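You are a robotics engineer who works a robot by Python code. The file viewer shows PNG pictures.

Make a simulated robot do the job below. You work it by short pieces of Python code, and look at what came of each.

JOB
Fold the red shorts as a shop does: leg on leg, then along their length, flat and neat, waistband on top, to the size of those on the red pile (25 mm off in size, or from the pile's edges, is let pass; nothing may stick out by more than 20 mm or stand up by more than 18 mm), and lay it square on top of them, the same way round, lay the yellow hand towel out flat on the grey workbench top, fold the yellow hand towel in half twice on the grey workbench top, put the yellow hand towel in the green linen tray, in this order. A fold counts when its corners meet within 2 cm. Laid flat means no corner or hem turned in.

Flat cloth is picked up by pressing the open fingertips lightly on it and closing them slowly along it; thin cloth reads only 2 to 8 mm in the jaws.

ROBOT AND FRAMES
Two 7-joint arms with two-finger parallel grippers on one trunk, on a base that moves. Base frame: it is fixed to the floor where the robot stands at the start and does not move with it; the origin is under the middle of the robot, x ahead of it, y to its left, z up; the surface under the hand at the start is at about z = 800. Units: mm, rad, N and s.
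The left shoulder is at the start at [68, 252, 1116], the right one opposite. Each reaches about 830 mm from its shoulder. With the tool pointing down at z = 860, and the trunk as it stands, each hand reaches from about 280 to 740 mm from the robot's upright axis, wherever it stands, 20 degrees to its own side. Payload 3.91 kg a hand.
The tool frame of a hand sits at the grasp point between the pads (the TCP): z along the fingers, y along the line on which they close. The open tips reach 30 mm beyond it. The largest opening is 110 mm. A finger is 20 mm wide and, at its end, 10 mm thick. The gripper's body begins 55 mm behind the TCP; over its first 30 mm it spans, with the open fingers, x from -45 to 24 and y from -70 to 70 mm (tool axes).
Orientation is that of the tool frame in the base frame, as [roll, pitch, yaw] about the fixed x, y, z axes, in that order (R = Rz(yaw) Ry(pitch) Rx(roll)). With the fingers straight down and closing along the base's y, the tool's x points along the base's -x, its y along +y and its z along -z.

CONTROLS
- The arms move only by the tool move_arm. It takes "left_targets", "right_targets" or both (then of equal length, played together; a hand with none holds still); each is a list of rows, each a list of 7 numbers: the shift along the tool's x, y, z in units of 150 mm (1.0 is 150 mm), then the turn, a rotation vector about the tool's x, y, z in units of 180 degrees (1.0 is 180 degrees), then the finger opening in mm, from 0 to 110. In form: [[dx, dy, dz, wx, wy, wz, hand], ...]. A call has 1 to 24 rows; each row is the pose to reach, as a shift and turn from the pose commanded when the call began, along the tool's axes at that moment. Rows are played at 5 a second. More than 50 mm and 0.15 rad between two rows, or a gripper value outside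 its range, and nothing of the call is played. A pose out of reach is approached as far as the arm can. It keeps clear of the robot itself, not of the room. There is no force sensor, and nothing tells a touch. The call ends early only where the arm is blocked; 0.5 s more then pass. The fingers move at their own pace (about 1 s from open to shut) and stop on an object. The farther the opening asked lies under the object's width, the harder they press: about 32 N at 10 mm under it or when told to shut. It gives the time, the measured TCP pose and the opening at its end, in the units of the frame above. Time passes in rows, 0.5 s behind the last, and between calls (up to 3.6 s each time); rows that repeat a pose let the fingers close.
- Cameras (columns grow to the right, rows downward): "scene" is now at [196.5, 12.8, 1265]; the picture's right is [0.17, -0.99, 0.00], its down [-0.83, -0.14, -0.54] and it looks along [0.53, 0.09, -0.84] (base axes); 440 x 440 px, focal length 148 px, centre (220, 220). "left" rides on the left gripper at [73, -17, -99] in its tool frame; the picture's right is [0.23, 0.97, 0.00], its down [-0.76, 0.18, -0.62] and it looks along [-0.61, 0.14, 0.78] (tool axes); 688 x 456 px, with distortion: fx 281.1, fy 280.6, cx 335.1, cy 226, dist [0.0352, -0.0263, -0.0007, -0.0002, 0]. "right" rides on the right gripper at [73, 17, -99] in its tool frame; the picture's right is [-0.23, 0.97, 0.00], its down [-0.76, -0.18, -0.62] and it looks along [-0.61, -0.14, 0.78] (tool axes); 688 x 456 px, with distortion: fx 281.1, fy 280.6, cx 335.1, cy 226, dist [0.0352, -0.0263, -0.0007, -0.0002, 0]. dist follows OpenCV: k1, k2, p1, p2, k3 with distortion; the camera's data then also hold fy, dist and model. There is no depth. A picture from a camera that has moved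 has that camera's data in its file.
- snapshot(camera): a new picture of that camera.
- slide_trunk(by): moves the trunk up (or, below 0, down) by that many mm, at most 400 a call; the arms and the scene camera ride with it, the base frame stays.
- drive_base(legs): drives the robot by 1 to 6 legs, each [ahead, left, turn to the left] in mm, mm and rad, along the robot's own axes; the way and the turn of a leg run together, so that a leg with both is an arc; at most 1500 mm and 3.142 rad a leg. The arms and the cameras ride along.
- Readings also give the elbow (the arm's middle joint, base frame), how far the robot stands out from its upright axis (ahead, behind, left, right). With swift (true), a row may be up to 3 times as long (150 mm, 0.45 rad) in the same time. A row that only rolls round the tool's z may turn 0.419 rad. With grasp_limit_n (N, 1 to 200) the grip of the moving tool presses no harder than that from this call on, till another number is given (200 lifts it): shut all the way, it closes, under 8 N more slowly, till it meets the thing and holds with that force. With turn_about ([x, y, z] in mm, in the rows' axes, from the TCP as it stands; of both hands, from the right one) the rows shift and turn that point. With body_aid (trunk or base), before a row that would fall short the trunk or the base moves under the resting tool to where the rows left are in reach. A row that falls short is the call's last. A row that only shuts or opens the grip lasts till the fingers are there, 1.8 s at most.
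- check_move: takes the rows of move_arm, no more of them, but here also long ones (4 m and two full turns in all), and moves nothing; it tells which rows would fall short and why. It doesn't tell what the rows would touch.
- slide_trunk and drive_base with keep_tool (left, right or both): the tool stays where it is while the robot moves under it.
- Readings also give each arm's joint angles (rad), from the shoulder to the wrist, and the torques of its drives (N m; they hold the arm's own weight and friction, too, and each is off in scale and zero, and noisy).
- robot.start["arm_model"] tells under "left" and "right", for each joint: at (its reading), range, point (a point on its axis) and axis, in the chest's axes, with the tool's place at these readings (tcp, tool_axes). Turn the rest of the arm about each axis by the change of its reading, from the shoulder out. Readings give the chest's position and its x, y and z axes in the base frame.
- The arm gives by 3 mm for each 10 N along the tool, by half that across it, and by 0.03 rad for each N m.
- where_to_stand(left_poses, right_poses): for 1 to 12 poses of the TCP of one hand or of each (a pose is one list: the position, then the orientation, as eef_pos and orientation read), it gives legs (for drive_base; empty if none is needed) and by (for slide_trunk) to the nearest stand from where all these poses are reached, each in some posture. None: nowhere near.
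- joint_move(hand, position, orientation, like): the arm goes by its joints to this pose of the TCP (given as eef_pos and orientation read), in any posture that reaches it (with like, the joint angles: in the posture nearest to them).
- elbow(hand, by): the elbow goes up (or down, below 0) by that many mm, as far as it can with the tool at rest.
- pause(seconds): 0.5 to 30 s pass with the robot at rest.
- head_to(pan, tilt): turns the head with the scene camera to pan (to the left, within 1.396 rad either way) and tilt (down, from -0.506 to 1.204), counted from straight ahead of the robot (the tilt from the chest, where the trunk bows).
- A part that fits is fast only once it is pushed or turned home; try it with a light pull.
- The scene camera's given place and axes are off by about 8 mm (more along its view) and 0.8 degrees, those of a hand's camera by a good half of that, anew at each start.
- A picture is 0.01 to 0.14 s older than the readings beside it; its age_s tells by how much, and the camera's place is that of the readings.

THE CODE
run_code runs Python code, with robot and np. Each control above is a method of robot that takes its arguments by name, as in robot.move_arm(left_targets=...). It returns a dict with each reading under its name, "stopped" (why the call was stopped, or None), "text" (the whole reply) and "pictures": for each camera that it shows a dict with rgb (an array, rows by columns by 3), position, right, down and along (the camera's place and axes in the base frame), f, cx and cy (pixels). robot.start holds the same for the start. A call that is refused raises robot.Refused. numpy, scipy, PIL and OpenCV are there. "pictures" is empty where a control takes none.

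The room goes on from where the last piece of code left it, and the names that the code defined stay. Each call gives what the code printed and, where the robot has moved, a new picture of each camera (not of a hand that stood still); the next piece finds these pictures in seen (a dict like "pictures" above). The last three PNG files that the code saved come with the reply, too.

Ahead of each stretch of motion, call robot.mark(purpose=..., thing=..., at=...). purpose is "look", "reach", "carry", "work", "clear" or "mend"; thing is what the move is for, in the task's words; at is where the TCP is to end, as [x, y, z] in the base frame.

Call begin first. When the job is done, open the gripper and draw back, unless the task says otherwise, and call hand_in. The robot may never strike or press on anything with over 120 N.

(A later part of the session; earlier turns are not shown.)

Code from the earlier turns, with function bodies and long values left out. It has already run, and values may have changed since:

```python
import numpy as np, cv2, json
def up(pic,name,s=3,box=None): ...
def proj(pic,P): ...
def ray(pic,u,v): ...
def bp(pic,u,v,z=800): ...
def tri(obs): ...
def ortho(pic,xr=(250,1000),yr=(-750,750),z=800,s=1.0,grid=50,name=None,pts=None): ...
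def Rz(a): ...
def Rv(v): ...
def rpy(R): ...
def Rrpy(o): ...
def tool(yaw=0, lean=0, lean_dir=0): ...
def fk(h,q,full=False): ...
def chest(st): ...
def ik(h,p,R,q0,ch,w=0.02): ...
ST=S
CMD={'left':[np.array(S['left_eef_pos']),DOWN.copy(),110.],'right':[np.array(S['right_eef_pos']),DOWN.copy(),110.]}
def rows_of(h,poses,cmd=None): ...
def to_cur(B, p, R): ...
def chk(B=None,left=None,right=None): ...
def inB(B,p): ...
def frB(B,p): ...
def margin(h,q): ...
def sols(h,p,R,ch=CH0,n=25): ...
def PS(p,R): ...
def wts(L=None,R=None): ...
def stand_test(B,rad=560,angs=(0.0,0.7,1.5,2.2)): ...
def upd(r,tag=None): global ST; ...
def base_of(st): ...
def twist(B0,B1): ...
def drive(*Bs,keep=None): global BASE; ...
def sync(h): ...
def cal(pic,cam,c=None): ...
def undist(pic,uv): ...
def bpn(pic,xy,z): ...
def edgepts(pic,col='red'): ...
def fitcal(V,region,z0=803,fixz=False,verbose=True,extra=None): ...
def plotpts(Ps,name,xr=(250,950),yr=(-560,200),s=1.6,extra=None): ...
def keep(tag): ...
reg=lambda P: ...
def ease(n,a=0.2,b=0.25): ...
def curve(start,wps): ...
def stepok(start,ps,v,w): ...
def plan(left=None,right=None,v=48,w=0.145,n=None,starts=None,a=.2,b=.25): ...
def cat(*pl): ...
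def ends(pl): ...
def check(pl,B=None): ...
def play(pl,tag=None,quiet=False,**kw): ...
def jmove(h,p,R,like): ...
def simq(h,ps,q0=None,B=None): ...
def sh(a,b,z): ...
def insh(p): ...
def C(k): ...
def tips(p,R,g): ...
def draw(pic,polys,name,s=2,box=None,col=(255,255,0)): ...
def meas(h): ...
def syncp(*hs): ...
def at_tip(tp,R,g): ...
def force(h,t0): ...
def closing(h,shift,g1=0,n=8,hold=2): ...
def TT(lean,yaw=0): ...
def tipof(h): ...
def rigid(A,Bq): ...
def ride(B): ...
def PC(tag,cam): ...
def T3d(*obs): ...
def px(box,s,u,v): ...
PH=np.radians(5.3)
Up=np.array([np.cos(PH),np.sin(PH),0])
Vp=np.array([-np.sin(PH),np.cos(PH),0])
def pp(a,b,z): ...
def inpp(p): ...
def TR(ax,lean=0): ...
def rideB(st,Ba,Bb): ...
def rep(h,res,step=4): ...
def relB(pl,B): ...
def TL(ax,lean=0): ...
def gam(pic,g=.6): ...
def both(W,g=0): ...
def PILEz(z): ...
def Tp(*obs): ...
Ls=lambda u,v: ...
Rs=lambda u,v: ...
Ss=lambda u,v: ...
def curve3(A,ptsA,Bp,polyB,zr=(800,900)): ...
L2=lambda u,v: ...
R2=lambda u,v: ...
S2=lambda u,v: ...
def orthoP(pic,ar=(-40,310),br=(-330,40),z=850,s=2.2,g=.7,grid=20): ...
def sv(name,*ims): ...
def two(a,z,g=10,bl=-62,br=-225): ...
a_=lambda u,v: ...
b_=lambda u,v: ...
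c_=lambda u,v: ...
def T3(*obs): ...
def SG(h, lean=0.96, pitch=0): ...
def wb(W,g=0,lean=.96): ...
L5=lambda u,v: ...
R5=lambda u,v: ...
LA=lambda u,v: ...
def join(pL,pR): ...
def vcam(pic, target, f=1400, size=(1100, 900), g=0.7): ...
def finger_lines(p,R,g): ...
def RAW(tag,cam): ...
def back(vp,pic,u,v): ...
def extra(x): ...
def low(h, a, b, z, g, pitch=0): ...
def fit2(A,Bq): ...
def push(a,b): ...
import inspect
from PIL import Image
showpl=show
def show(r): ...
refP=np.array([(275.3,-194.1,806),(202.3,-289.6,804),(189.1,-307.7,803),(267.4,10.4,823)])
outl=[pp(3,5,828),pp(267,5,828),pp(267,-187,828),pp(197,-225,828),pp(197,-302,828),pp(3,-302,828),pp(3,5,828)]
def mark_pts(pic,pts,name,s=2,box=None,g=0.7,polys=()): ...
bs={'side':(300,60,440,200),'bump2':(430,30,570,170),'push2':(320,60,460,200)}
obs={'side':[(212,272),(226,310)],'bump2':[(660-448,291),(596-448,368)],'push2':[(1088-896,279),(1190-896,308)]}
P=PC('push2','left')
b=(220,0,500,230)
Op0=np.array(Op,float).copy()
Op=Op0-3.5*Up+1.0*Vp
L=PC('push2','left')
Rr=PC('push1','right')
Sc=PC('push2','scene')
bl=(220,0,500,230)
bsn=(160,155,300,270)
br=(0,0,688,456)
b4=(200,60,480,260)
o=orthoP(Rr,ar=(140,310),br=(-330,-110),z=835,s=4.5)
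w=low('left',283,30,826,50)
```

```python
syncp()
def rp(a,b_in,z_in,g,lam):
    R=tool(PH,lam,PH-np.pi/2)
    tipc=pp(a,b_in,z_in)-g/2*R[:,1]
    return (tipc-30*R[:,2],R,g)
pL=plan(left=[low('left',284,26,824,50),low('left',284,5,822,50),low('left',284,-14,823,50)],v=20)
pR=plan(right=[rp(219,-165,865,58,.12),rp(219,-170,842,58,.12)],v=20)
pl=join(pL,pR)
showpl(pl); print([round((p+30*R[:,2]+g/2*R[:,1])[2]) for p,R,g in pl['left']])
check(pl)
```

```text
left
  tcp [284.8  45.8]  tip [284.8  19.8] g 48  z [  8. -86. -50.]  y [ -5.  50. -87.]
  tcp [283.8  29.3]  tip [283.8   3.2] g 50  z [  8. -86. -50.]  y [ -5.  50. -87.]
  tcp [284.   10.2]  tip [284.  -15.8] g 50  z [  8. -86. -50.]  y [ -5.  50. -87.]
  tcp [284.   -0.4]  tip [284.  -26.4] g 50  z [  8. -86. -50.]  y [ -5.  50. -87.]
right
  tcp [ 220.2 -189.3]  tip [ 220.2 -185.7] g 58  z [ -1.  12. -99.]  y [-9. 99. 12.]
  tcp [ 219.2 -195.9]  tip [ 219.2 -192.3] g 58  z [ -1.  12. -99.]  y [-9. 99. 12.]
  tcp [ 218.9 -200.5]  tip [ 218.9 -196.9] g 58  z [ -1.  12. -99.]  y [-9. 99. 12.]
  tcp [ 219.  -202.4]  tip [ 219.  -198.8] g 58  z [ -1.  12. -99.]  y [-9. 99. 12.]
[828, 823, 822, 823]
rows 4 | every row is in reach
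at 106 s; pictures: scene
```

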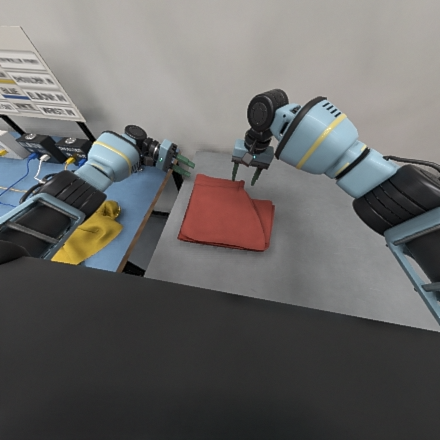

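```python
pL=plan(left=[low('left',284,28,824,50),low('left',284,8,822,50),low('left',284,-14,823,50)],n=6)
pR=plan(right=[rp(219,-165,865,58,.12),rp(219,-170,843,58,.12)],n=6)
pl=join(pL,pR)
robot.mark(purpose='reach',thing='red shorts',at=[float(x) for x in pl['left'][-1][0]])
r=play(pl)
tqR=np.array(ST['right_joint torques']); tqL=np.array(ST['left_joint torques'])
for h in ('left','right'):
    p,R=meas(h)[:2]; g=ST[h+'_finger_gap']
    for s in (1,-1):
        t=p+30*R[:,2]+s*g/2*R[:,1]; print(h,s,inpp(t),round(t[2],1))
```

```text
t 107.8 stopped None
left pos [659.8 512.4 859.8] err [-0.4 -0.1  0.2] gap 50.1 q [1.58, 0.44, -0.91, 0.74, 2.01, -1.4, 0.04]
right pos [613.8 304.8 871.4] err [-0.4 -0.6  2.1] gap 58.5 q [1.81, 0.17, -1.3, 1.17, 1.32, -1.57, 0.96]
left 1 [283.3 -13.8] 823.0
left -1 [283.3 -39. ] 866.3
right 1 [ 218.6 -170.2] 845.3
right -1 [ 218.4 -228.2] 838.0
at 108 s; pictures: scene, right, left
```

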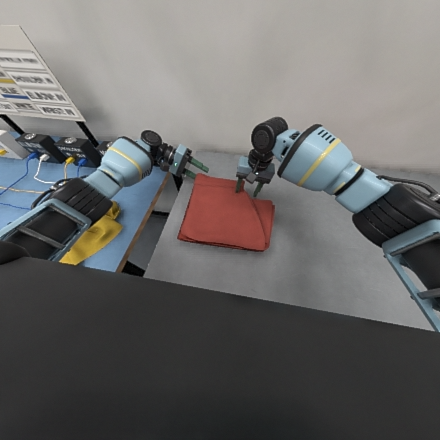

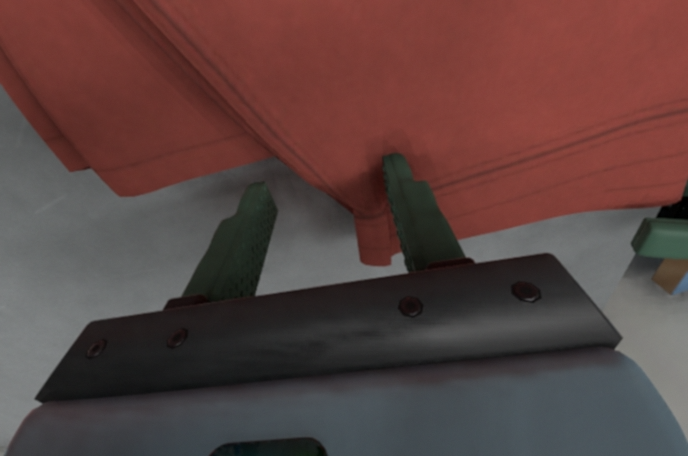

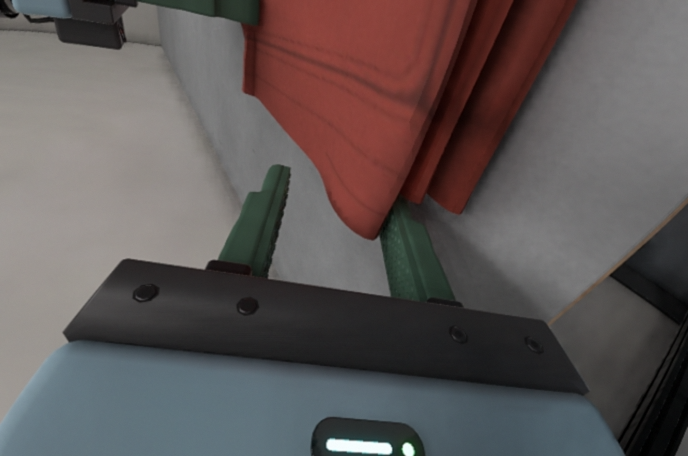

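```python
keep('in1')
mark_pts(C('left'),[pp(*x) for x in refP],'a.png',4,(220,40,500,280),polys=[[pp(3,5,828),pp(267,10,823),pp(267,-187,823)]])
mark_pts(C('right'),[],'b.png',4,(200,80,480,290))
L1=C('left'); b1=(220,40,500,280)
```

```text
at 108 s; pictures: a.png, b.png
```

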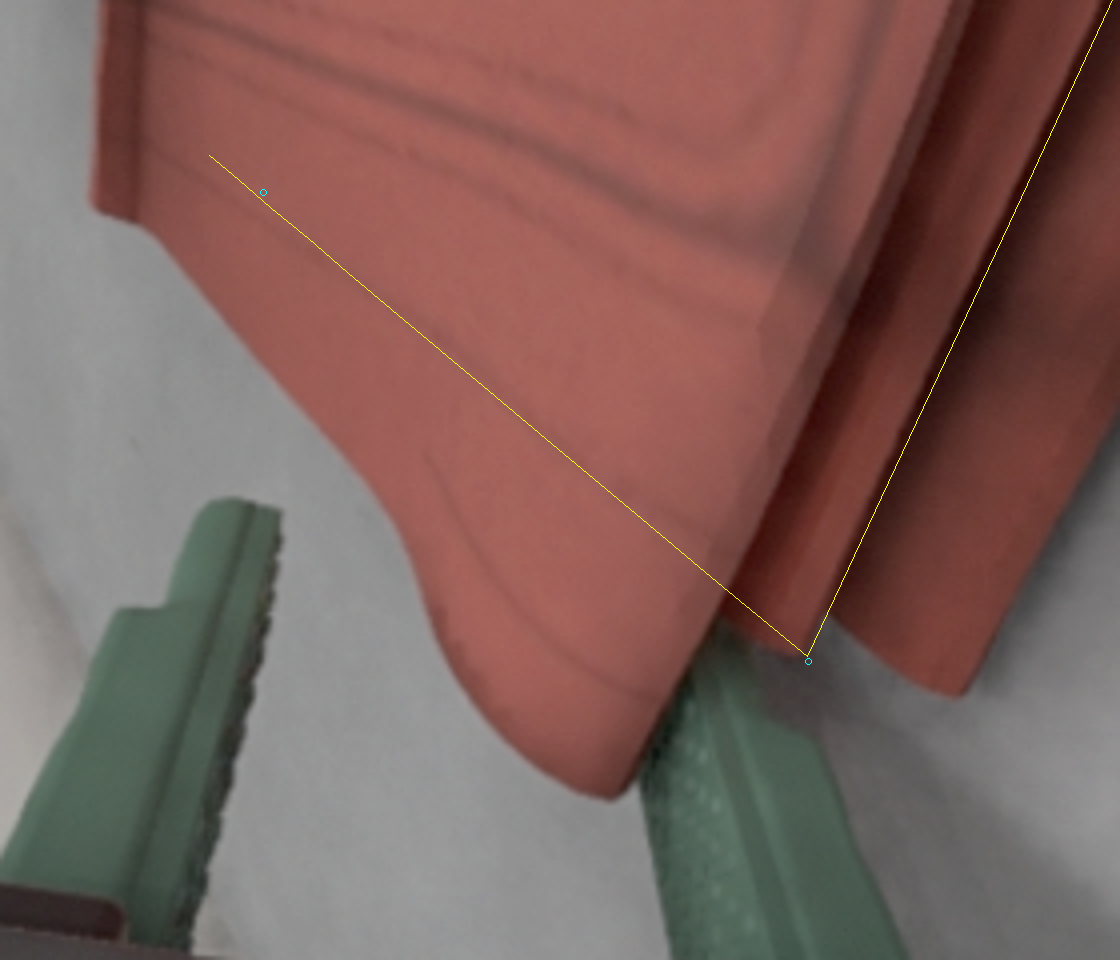

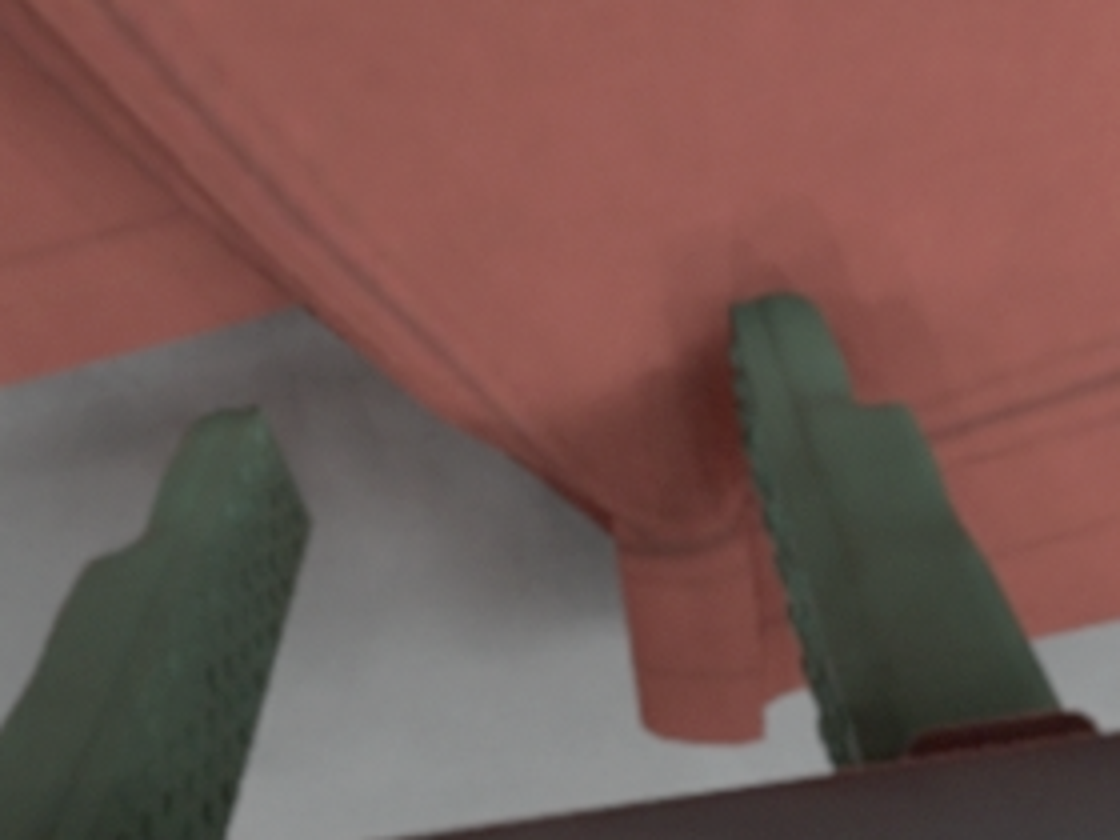

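```python
pL={'left':[low('left',284,-16,831,50),low('left',283,-18,838,48),low('left',279,-19,839,42),low('left',275,-19,839,32),low('left',275,-19,839,22),low('left',275,-19,839,13),low('left',275,-19,839,5),low('left',275,-19,839,0)]}
pR={'right':[rp(219,-170,z,58,.12) for z in (840,837,835,833,832,831,831,831)]}
pl=join(pL,pR)
robot.mark(purpose='reach',thing='red shorts',at=[float(x) for x in pl['left'][-1][0]])
r=play(pl)
def padpos():
    for h in ('left','right'):
        p,R=meas(h)[:2]; g=ST[h+'_finger_gap']
        for s in (1,-1):
            t=p+30*R[:,2]+s*g/2*R[:,1]; print(h,s,inpp(t),round(t[2],1))
padpos(); print(force('right',tqR),force('left',tqL))
```

```text
t 109.7 stopped None
left pos [648.7 518.5 856.6] err [-1.9 -0.6  2.7] gap 4.6 q [1.54, 0.48, -0.89, 0.82, 2.0, -1.39, 0.06]
right pos [614.  304.6 863.5] err [-0.2 -0.8  6.2] gap 58.4 q [1.8, 0.16, -1.31, 1.16, 1.31, -1.56, 0.95]
left 1 [272.9 -18.2] 839.7
left -1 [272.9 -20.5] 843.7
right 1 [ 218.9 -170.8] 836.9
right -1 [ 218.8 -228.8] 830.4
[-0.6 -2.4 11.5] [ 4.9 -3.1  1.4]
at 110 s; pictures: scene, right, left
```

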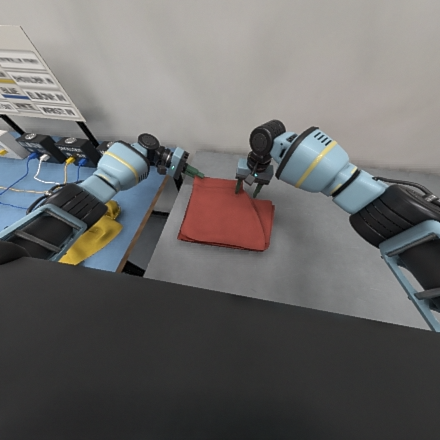

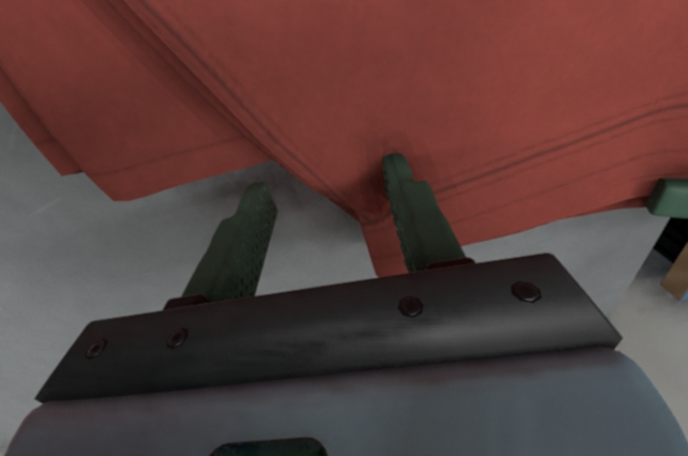

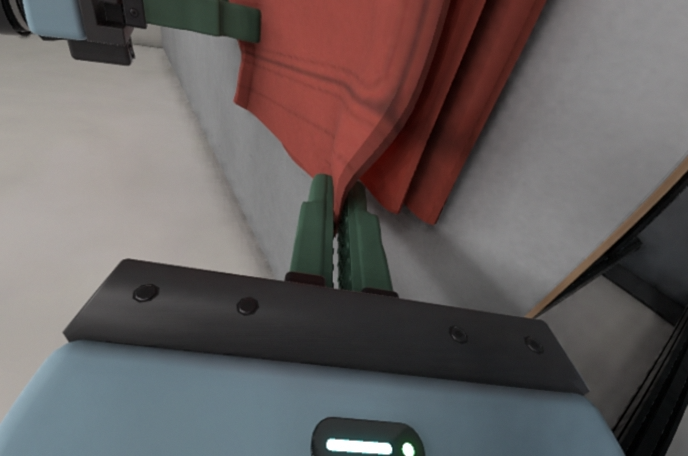

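```python
rows=[]
for g in (58,53,47,41,35,29,23,17,11,5,0,0):
    ge=max(g,7); lam=min(0.25,np.arcsin(4.8/(ge+7)))
    zin=825.7+(ge+7)*np.sin(lam)
    p,R,_=rp(219,-170,zin,ge,lam); rows.append((p,R,g))
pl={'right':rows}
robot.mark(purpose='reach',thing='red shorts',at=[float(x) for x in rows[-1][0]])
r=play(pl); padpos(); print(force('right',tqR))
```

```text
t 116.9 stopped None
left pos [648.1 518.2 857.2] err [-2.5 -0.9  3.3] gap 4.6 q [1.54, 0.48, -0.89, 0.81, 2.0, -1.39, 0.06]
right pos [614.  325.8 862.7] err [ 1.8 -1.1  5.3] gap 8.8 q [1.76, 0.16, -1.27, 1.16, 1.34, -1.47, 0.93]
left 1 [272.3 -18.5] 840.3
left -1 [272.3 -20.8] 844.3
right 1 [ 220.8 -170.4] 834.7
right -1 [ 220.8 -179. ] 832.5
[ 1.2 -4.8  8.8]
at 117 s; pictures: scene, right
```

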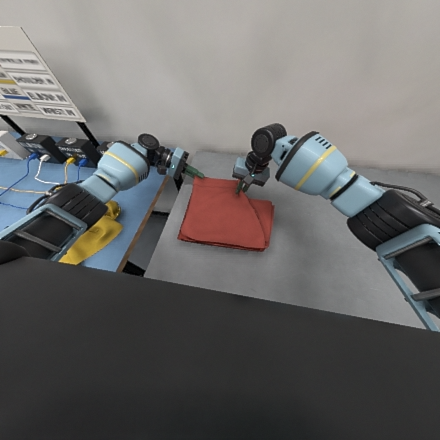

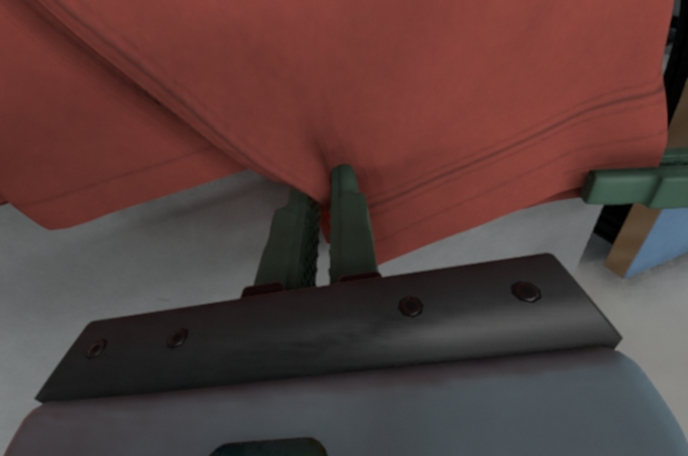

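```python
r=robot.snapshot(camera='left'); seen['left']=r['pictures']['left']
keep('grip2')
mark_pts(C('right'),[],'a.png',5,(180,90,420,290),g=0.6)
mark_pts(C('left'),[pp(*x) for x in refP],'b.png',4,(180,0,460,240),g=0.6)
```

```text
at 117 s; pictures: a.png, b.png
```

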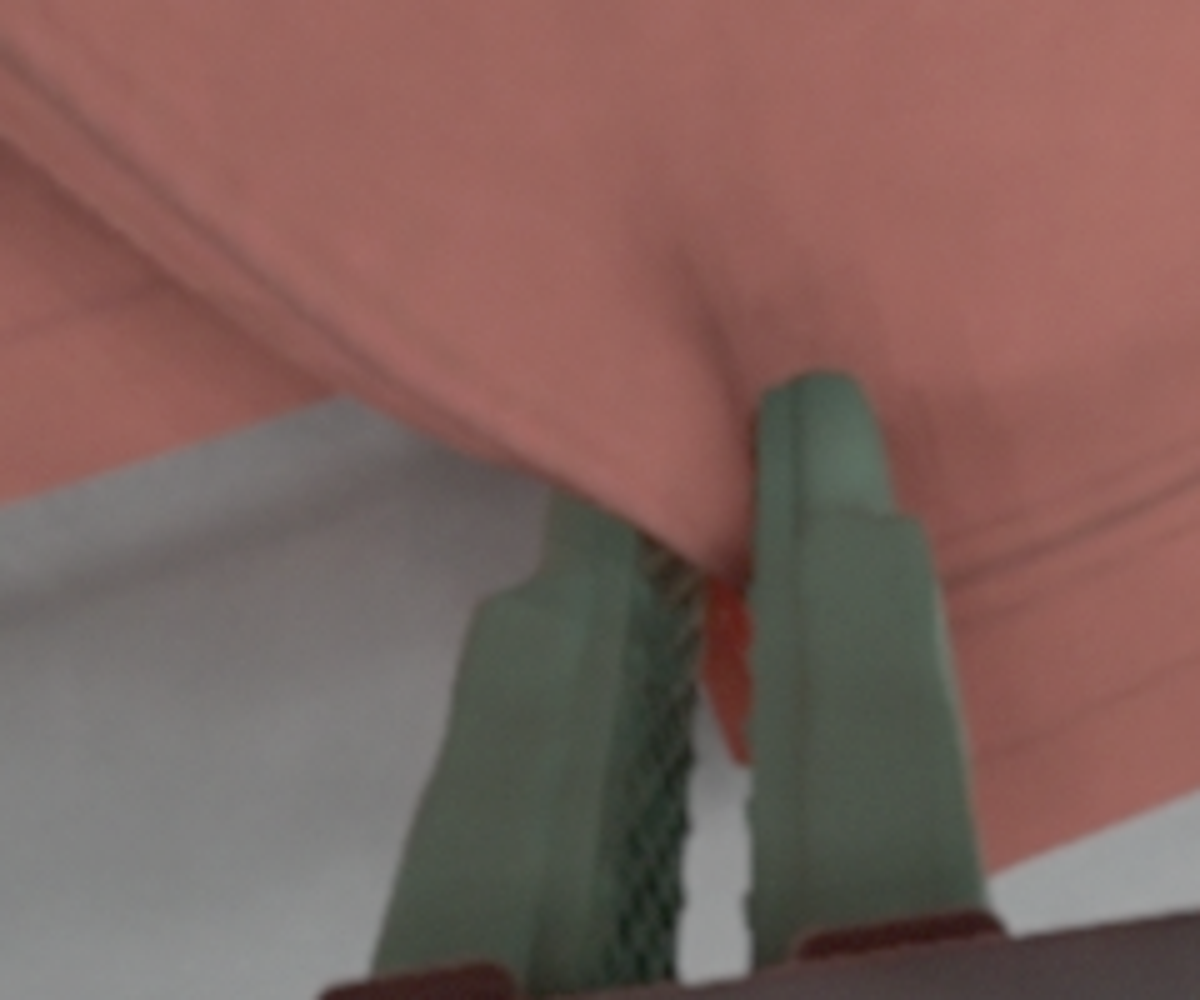

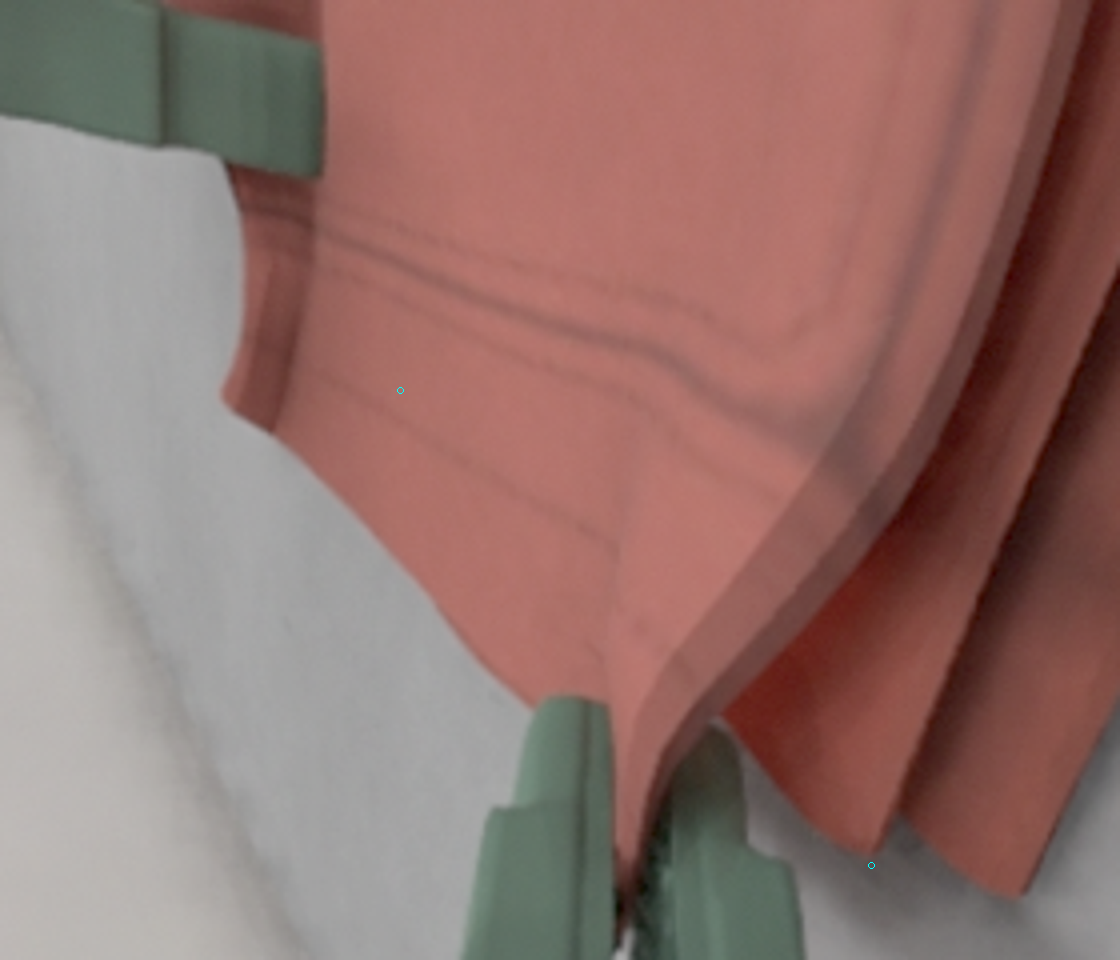

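```python
print(np.round(SG('left',1.05,1.0),2)*1, )
np.set_printoptions(precision=2)
print(SG('left',1.05,1.0)); print(SG('right',.95,1.0)); print(SG('right',.25,0)-CMD['right'][1])
np.set_printoptions(precision=1)
BL,BR,DA=-19.5,-175.5,52
def bar(aL,zL,th,ph,lr=0.95,ll=1.05,dz=0,db=0,gL=0,gR=0,da=None):
    da=DA if da is None else da
    RL=SG('left',ll,ph); RR=SG('right',lr,ph)
    tl=pp(aL,BL+db,zL); tr=pp(aL-da*np.cos(th),BR+db,zL-da*np.sin(th)+dz)
    return (tl-30*RL[:,2],RL,gL),(tr-30*RR[:,2],RR,gR)
def barplan(ws,**kw):
    return plan(left=[w[0] for w in ws],right=[w[1] for w in ws],**kw)
ws=[bar(271,872,0.12,0.05,lr=0.5),bar(258,940,0.45,0.25,lr=0.85),bar(240,1050,0.95,0.55),bar(235,1170,1.3,0.8),bar(255,1270,1.5,0.95),bar(300,1325,np.pi/2,1.0)]
pl=barplan(ws,v=36)
for (p,R,g),(q,Q,g2) in zip(pl['left'],pl['right']):
    t=p+30*R[:,2]; u=q+30*Q[:,2]; print(inpp(t),round(t[2]),inpp(u),round(u[2]),'d %.0f'%np.linalg.norm(t-u))
check(pl)
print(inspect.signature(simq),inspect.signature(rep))
```

```text
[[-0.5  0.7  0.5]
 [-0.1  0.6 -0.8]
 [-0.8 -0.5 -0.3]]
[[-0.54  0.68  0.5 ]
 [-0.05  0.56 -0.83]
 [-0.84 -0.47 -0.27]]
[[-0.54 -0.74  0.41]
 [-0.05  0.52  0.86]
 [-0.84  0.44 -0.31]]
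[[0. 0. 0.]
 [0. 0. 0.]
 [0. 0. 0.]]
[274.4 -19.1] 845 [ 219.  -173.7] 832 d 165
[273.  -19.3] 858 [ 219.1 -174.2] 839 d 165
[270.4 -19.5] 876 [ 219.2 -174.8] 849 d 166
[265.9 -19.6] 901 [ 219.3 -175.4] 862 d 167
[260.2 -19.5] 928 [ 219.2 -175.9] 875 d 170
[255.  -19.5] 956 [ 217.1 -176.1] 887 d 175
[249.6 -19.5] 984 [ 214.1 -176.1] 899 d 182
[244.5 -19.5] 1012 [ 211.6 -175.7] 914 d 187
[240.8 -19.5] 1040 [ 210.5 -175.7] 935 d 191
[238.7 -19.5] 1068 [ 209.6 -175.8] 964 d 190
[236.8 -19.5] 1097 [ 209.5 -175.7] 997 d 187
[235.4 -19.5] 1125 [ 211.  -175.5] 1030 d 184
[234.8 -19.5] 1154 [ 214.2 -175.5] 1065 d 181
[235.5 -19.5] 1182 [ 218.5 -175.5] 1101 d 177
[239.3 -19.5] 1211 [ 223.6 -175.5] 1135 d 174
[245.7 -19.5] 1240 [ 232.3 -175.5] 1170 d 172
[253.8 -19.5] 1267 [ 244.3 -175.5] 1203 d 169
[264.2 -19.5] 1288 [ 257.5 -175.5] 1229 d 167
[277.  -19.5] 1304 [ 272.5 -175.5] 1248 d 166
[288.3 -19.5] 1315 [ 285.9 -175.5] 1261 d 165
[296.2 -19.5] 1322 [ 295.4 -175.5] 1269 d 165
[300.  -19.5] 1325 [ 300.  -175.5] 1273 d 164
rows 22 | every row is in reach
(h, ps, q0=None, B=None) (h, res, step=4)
at 117 s; pictures: scene
```

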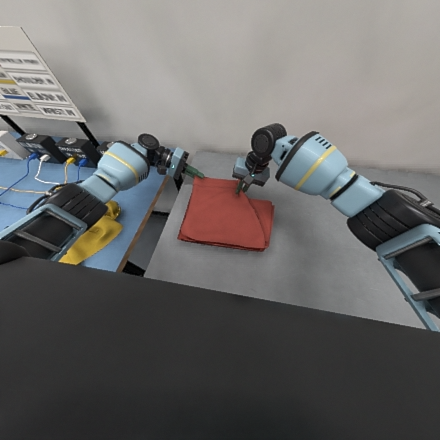

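```python
from scipy.interpolate import PchipInterpolator
def prof(n,a=0.2,b=0.25):
    t=(np.arange(2000)+.5)/2000
    v=np.minimum(1,np.minimum(t/a if a>0 else 1,(1-t)/b if b>0 else 1)); v=np.sin(v*np.pi/2) 
    s=np.concatenate([[0],np.cumsum(v)]); s/=s[-1]
    return np.interp(np.arange(1,n+1)/n,np.linspace(0,1,2001),s)
def keypath(keys,wt,n,a=0.2,b=0.25):
    K=np.array(keys,float); d=np.concatenate([[0],np.cumsum(np.linalg.norm(np.diff(K,axis=0)*np.array(wt),axis=1))])
    f=PchipInterpolator(d/d[-1],K,axis=0)
    return f(prof(n,a,b))
def mk(rows,fn):
    w=[fn(*r) for r in rows]; return {'left':[x[0] for x in w],'right':[x[1] for x in w]}
def steps(pl):
    for h in pl:
        ps=[tuple(CMD[h])]+list(pl[h])
        dp=[np.linalg.norm(b[0]-a[0]) for a,b in zip(ps,ps[1:])]
        dr=[np.arccos(np.clip((np.trace(a[1].T@b[1])-1)/2,-1,1)) for a,b in zip(ps,ps[1:])]
        print(h,'rows',len(dp),'max step %.1f mm %.3f rad'%(max(dp),max(dr)))
keys=[(274.5,841,0.2,0,0.25),(272,872,0.22,0.05,0.45),(262,940,0.5,0.25,0.8),(245,1050,0.95,0.55,0.95),(240,1170,1.3,0.8,0.95),(258,1270,1.5,0.95,0.95),(300,1325,np.pi/2,1.0,0.95)]
rows=keypath(keys,[1,1,30,150,150],22)
pl=mk(rows,lambda a,z,th,ph,lr: bar(a,z,th,ph,lr=lr,da=53))
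steps(pl); check(pl)
for h in pl: rep(h,simq(h,pl[h]))
```

```text
left rows 22 max step 29.8 mm 0.077 rad
right rows 22 max step 29.7 mm 0.145 rad
rows 22 | every row is in reach
left maxerr 0.0 minmargin [0.8 0.9 1.7 0.8 0.9 0.6 2.8] maxstep 0.11 end [ 2.2  0.5 -0.7  1.   1.8 -1.3 -0. ]
right maxerr 0.0 minmargin [0.9 0.6 1.3 0.8 1.4 0.6 2.1] maxstep 0.1 end [ 2.1  0.3 -0.8  1.2  1.5 -1.1  0.3]
at 117 s; pictures: scene
```

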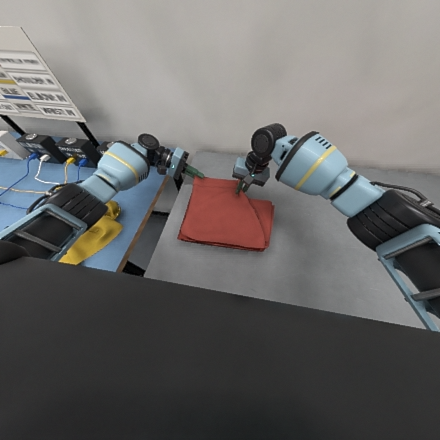

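```python
keysA=[(274.5,841,0.2,0,0.25),(272,872,0.22,0.05,0.45),(262,940,0.5,0.25,0.8),(258,965,0.6,0.32,0.88)]
rows=keypath(keysA,[1,1,30,150,150],8,a=0.25,b=0.2)
pl=mk(rows,lambda a,z,th,ph,lr: bar(a,z,th,ph,lr=lr,da=53))
steps(pl)
robot.mark(purpose='mend',thing='red shorts',at=[float(x) for x in pl['left'][-1][0]])
r=play(pl); padpos()
```

```text
left rows 8 max step 19.6 mm 0.059 rad
right rows 8 max step 15.6 mm 0.113 rad
t 119.0 stopped None
left pos [628.1 516.2 981. ] err [-0.9 -0.4  1.8] gap 4.6 q [1.54, 0.69, -0.81, 1.33, 1.96, -1.22, 0.19]
right pos [603.8 308.3 954.5] err [0.7 0.2 1.3] gap 3.8 q [1.55, 0.48, -0.96, 1.61, 1.48, -1.05, 0.72]
left 1 [257.4 -18.6] 964.9
left -1 [256.2 -20.9] 968.7
right 1 [ 214.5 -174.1] 937.8
right -1 [ 215.4 -176.6] 935.0
at 120 s; pictures: scene, right, left
```

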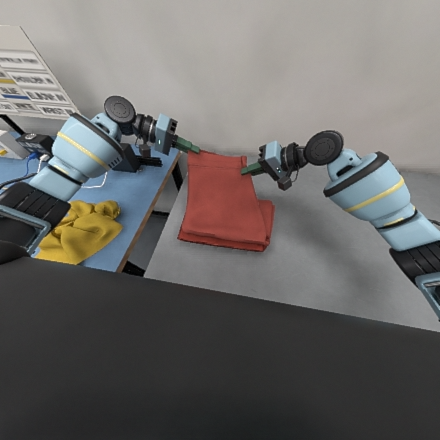

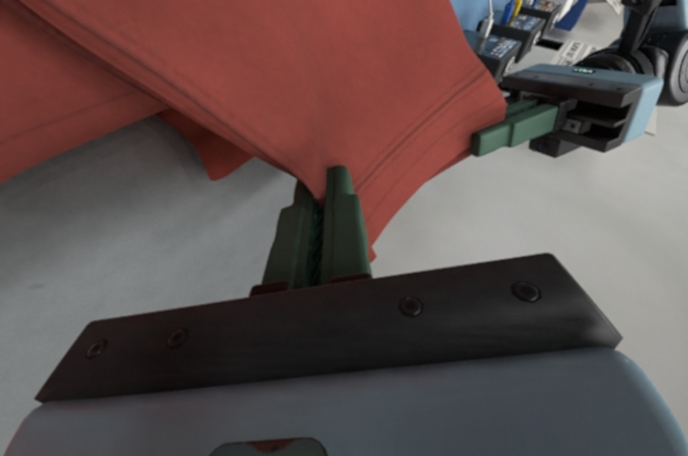

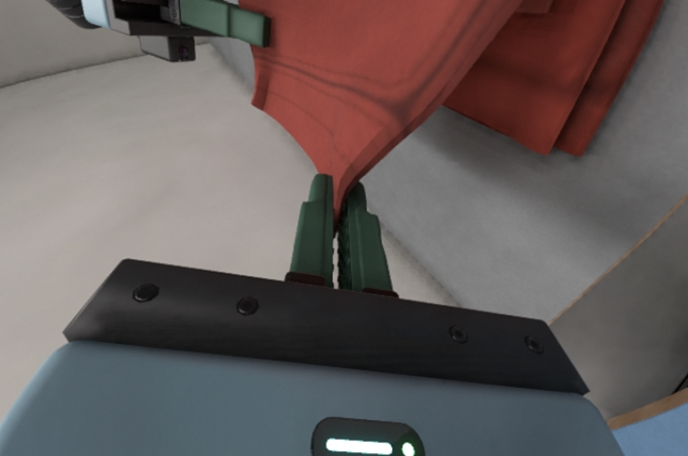

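```python
keep('lift3')
mark_pts(C('right'),[],'a.png',3.2,(60,20,460,300),g=0.6)
mark_pts(C('left'),[pp(*x) for x in refP],'b.png',3,(200,0,688,260),g=0.6)
mark_pts(C('scene'),[],'c.png',7,(160,135,300,265),polys=[outl])
```

```text
at 120 s; pictures: a.png, b.png, c.png
```

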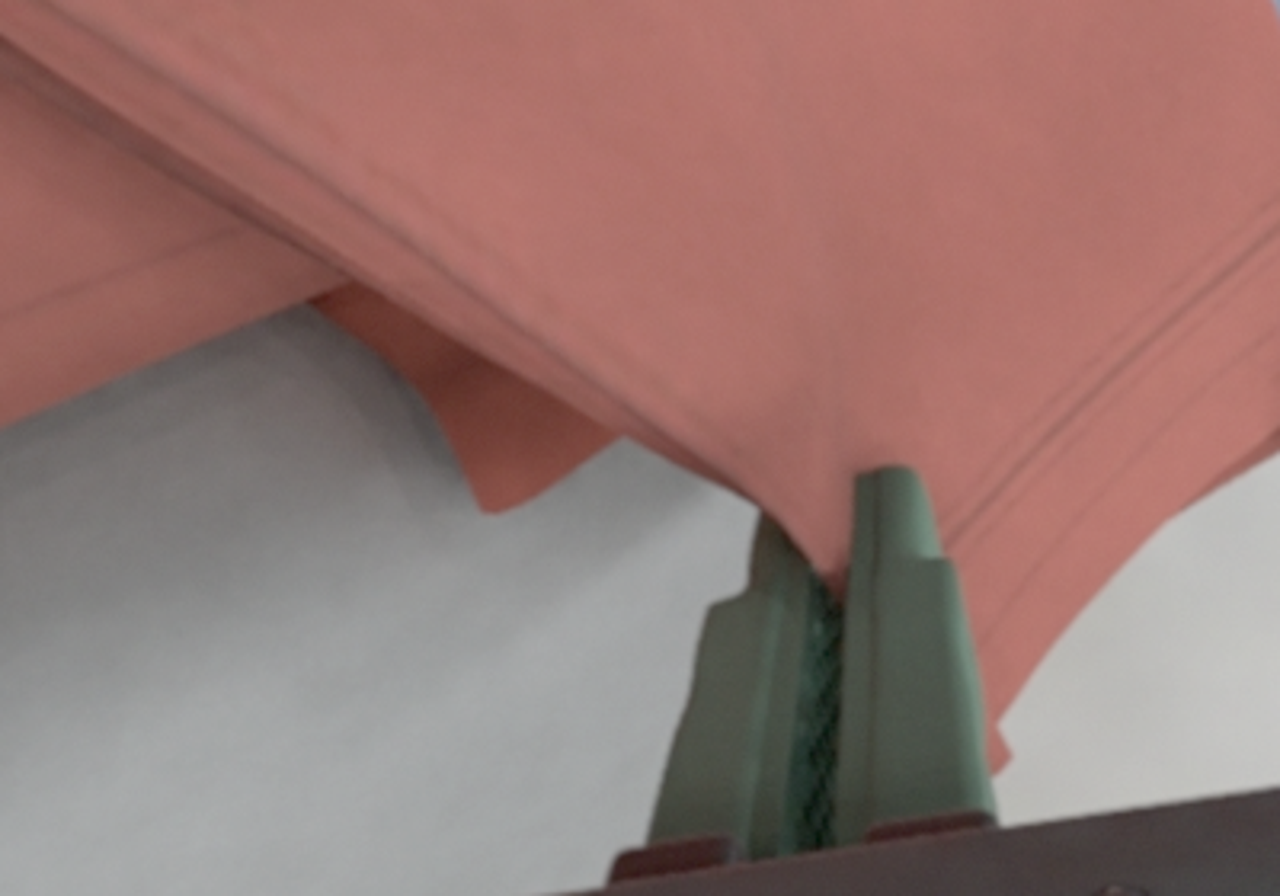

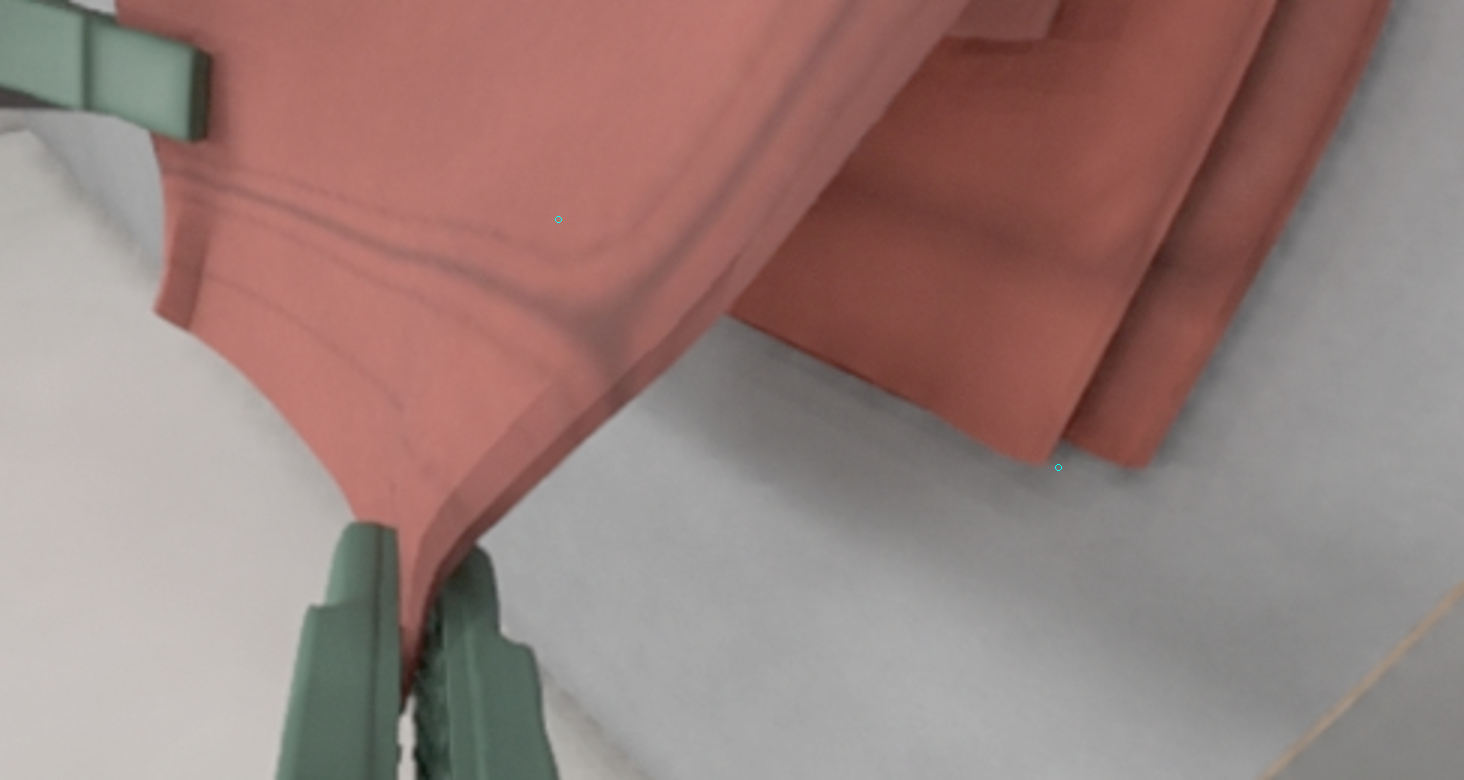

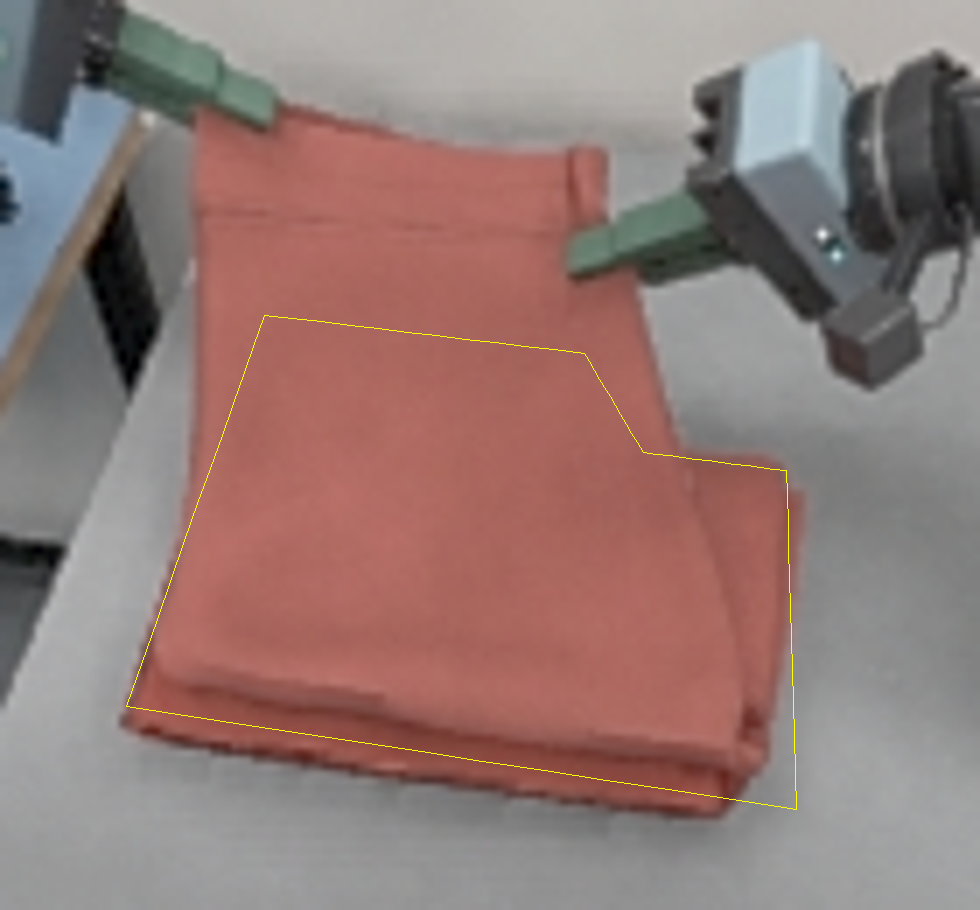

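```python
keysB=[(258,965,0.6,0.32,0.88),(245,1050,0.95,0.55,0.95),(240,1170,1.3,0.8,0.95),(258,1270,1.5,0.95,0.95),(300,1322,np.pi/2,1.0,0.95)]
rows=keypath(keysB,[1,1,30,150,150],17,a=0.15,b=0.35)
pl=mk(rows,lambda a,z,th,ph,lr: bar(a,z,th,ph,lr=lr,da=53))
steps(pl)
robot.mark(purpose='mend',thing='red shorts',at=[float(x) for x in pl['left'][-1][0]])
r=play(pl); padpos()
```

```text
left rows 17 max step 27.7 mm 0.069 rad
right rows 17 max step 27.8 mm 0.073 rad
t 123.4 stopped None
left pos [ 663.2  517.1 1329.5] err [ 0.2 -2.6 -0.6] gap 4.6 q [2.15, 0.51, -0.69, 1.04, 1.83, -1.3, -0.01]
right pos [ 682.4  313.1 1277.8] err [ 2.4 -0.9 -0.6] gap 3.8 q [2.05, 0.3, -0.77, 1.26, 1.46, -1.08, 0.33]
left 1 [301.5 -21. ] 1320.2
left -1 [298.2 -23.3] 1322.3
right 1 [ 301.  -175.5] 1269.2
right -1 [ 303.6 -177.7] 1267.5
at 124 s; pictures: scene, right, left
```

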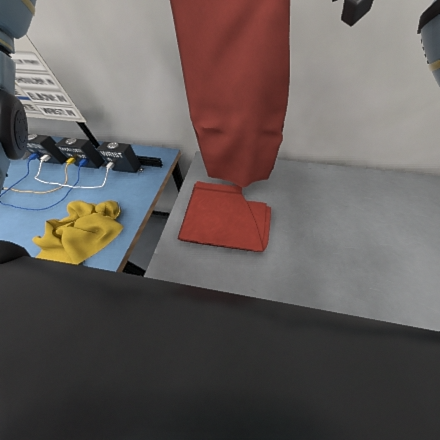

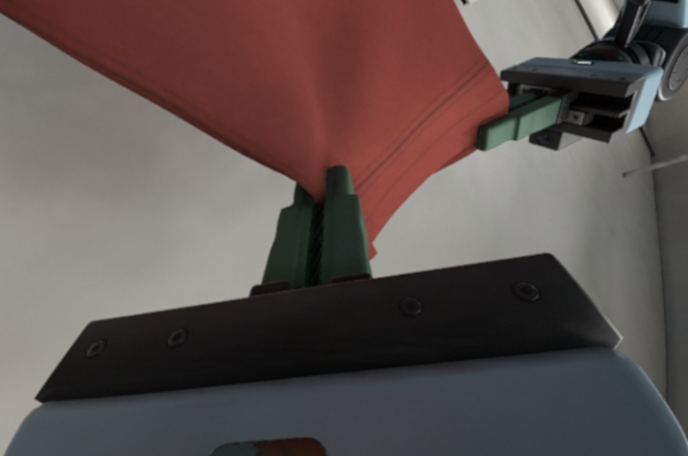

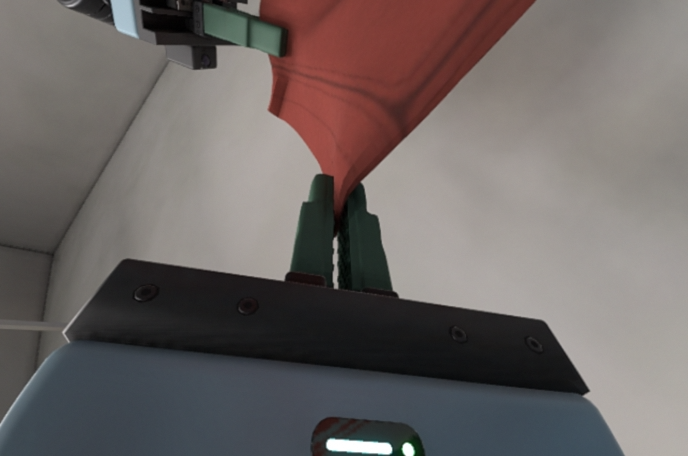

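```python
r=robot.snapshot(camera='scene'); seen['scene']=r['pictures']['scene']
keep('hang3')
Sc=C('scene')
mark_pts(Sc,[],'a.png',6,(155,90,305,265),polys=[[pp(3,5,828),pp(267,5,828),pp(267,-187,828),pp(197,-225,828),pp(197,-302,828),pp(3,-302,828),pp(3,5,828)]])
import cv2
from PIL import ImageDraw
def orthoV(pic,a0,br=(-340,40),zr=(780,1330),s=2,g=0.7,grid=20):
    bs_=np.arange(br[1],br[0],-1/s); zs=np.arange(zr[1],zr[0],-1/s)
    Bq,Zq=np.meshgrid(bs_,zs)
    P=Op[None,None]+a0*Up[None,None]+Bq[...,None]*Vp[None,None]+Zq[...,None]*np.array([0,0,1.])
    uv=np.array(proj(pic,P.reshape(-1,3))); uv=uv if uv.shape[0]>3 else uv.T
    mx=uv[:,0].reshape(Bq.shape).astype(np.float32); my=uv[:,1].reshape(Bq.shape).astype(np.float32)
    G=gam(pic,g); G=G['rgb'] if isinstance(G,dict) else G
    im=Image.fromarray(cv2.remap(G,mx,my,cv2.INTER_CUBIC)); d=ImageDraw.Draw(im,'RGBA')
    for b in range(int(np.ceil(br[0]/grid)*grid),int(br[1])+1,grid):
        x=(br[1]-b)*s; d.line([x,0,x,im.height],fill=(255,255,255,40)); d.text((x+1,0),str(b),fill=(0,255,255))
    for z in range(int(np.ceil(zr[0]/grid)*grid),int(zr[1])+1,grid):
        y=(zr[1]-z)*s; d.line([0,y,im.width,y],fill=(255,255,255,40)); d.text((0,y),str(z),fill=(0,255,255))
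    return im
orthoV(Sc,295).save('b.png')
sv('c.png',orthoP(Sc,z=826,s=2.4))
```

```text
at 129 s; pictures: a.png, b.png, c.png
```

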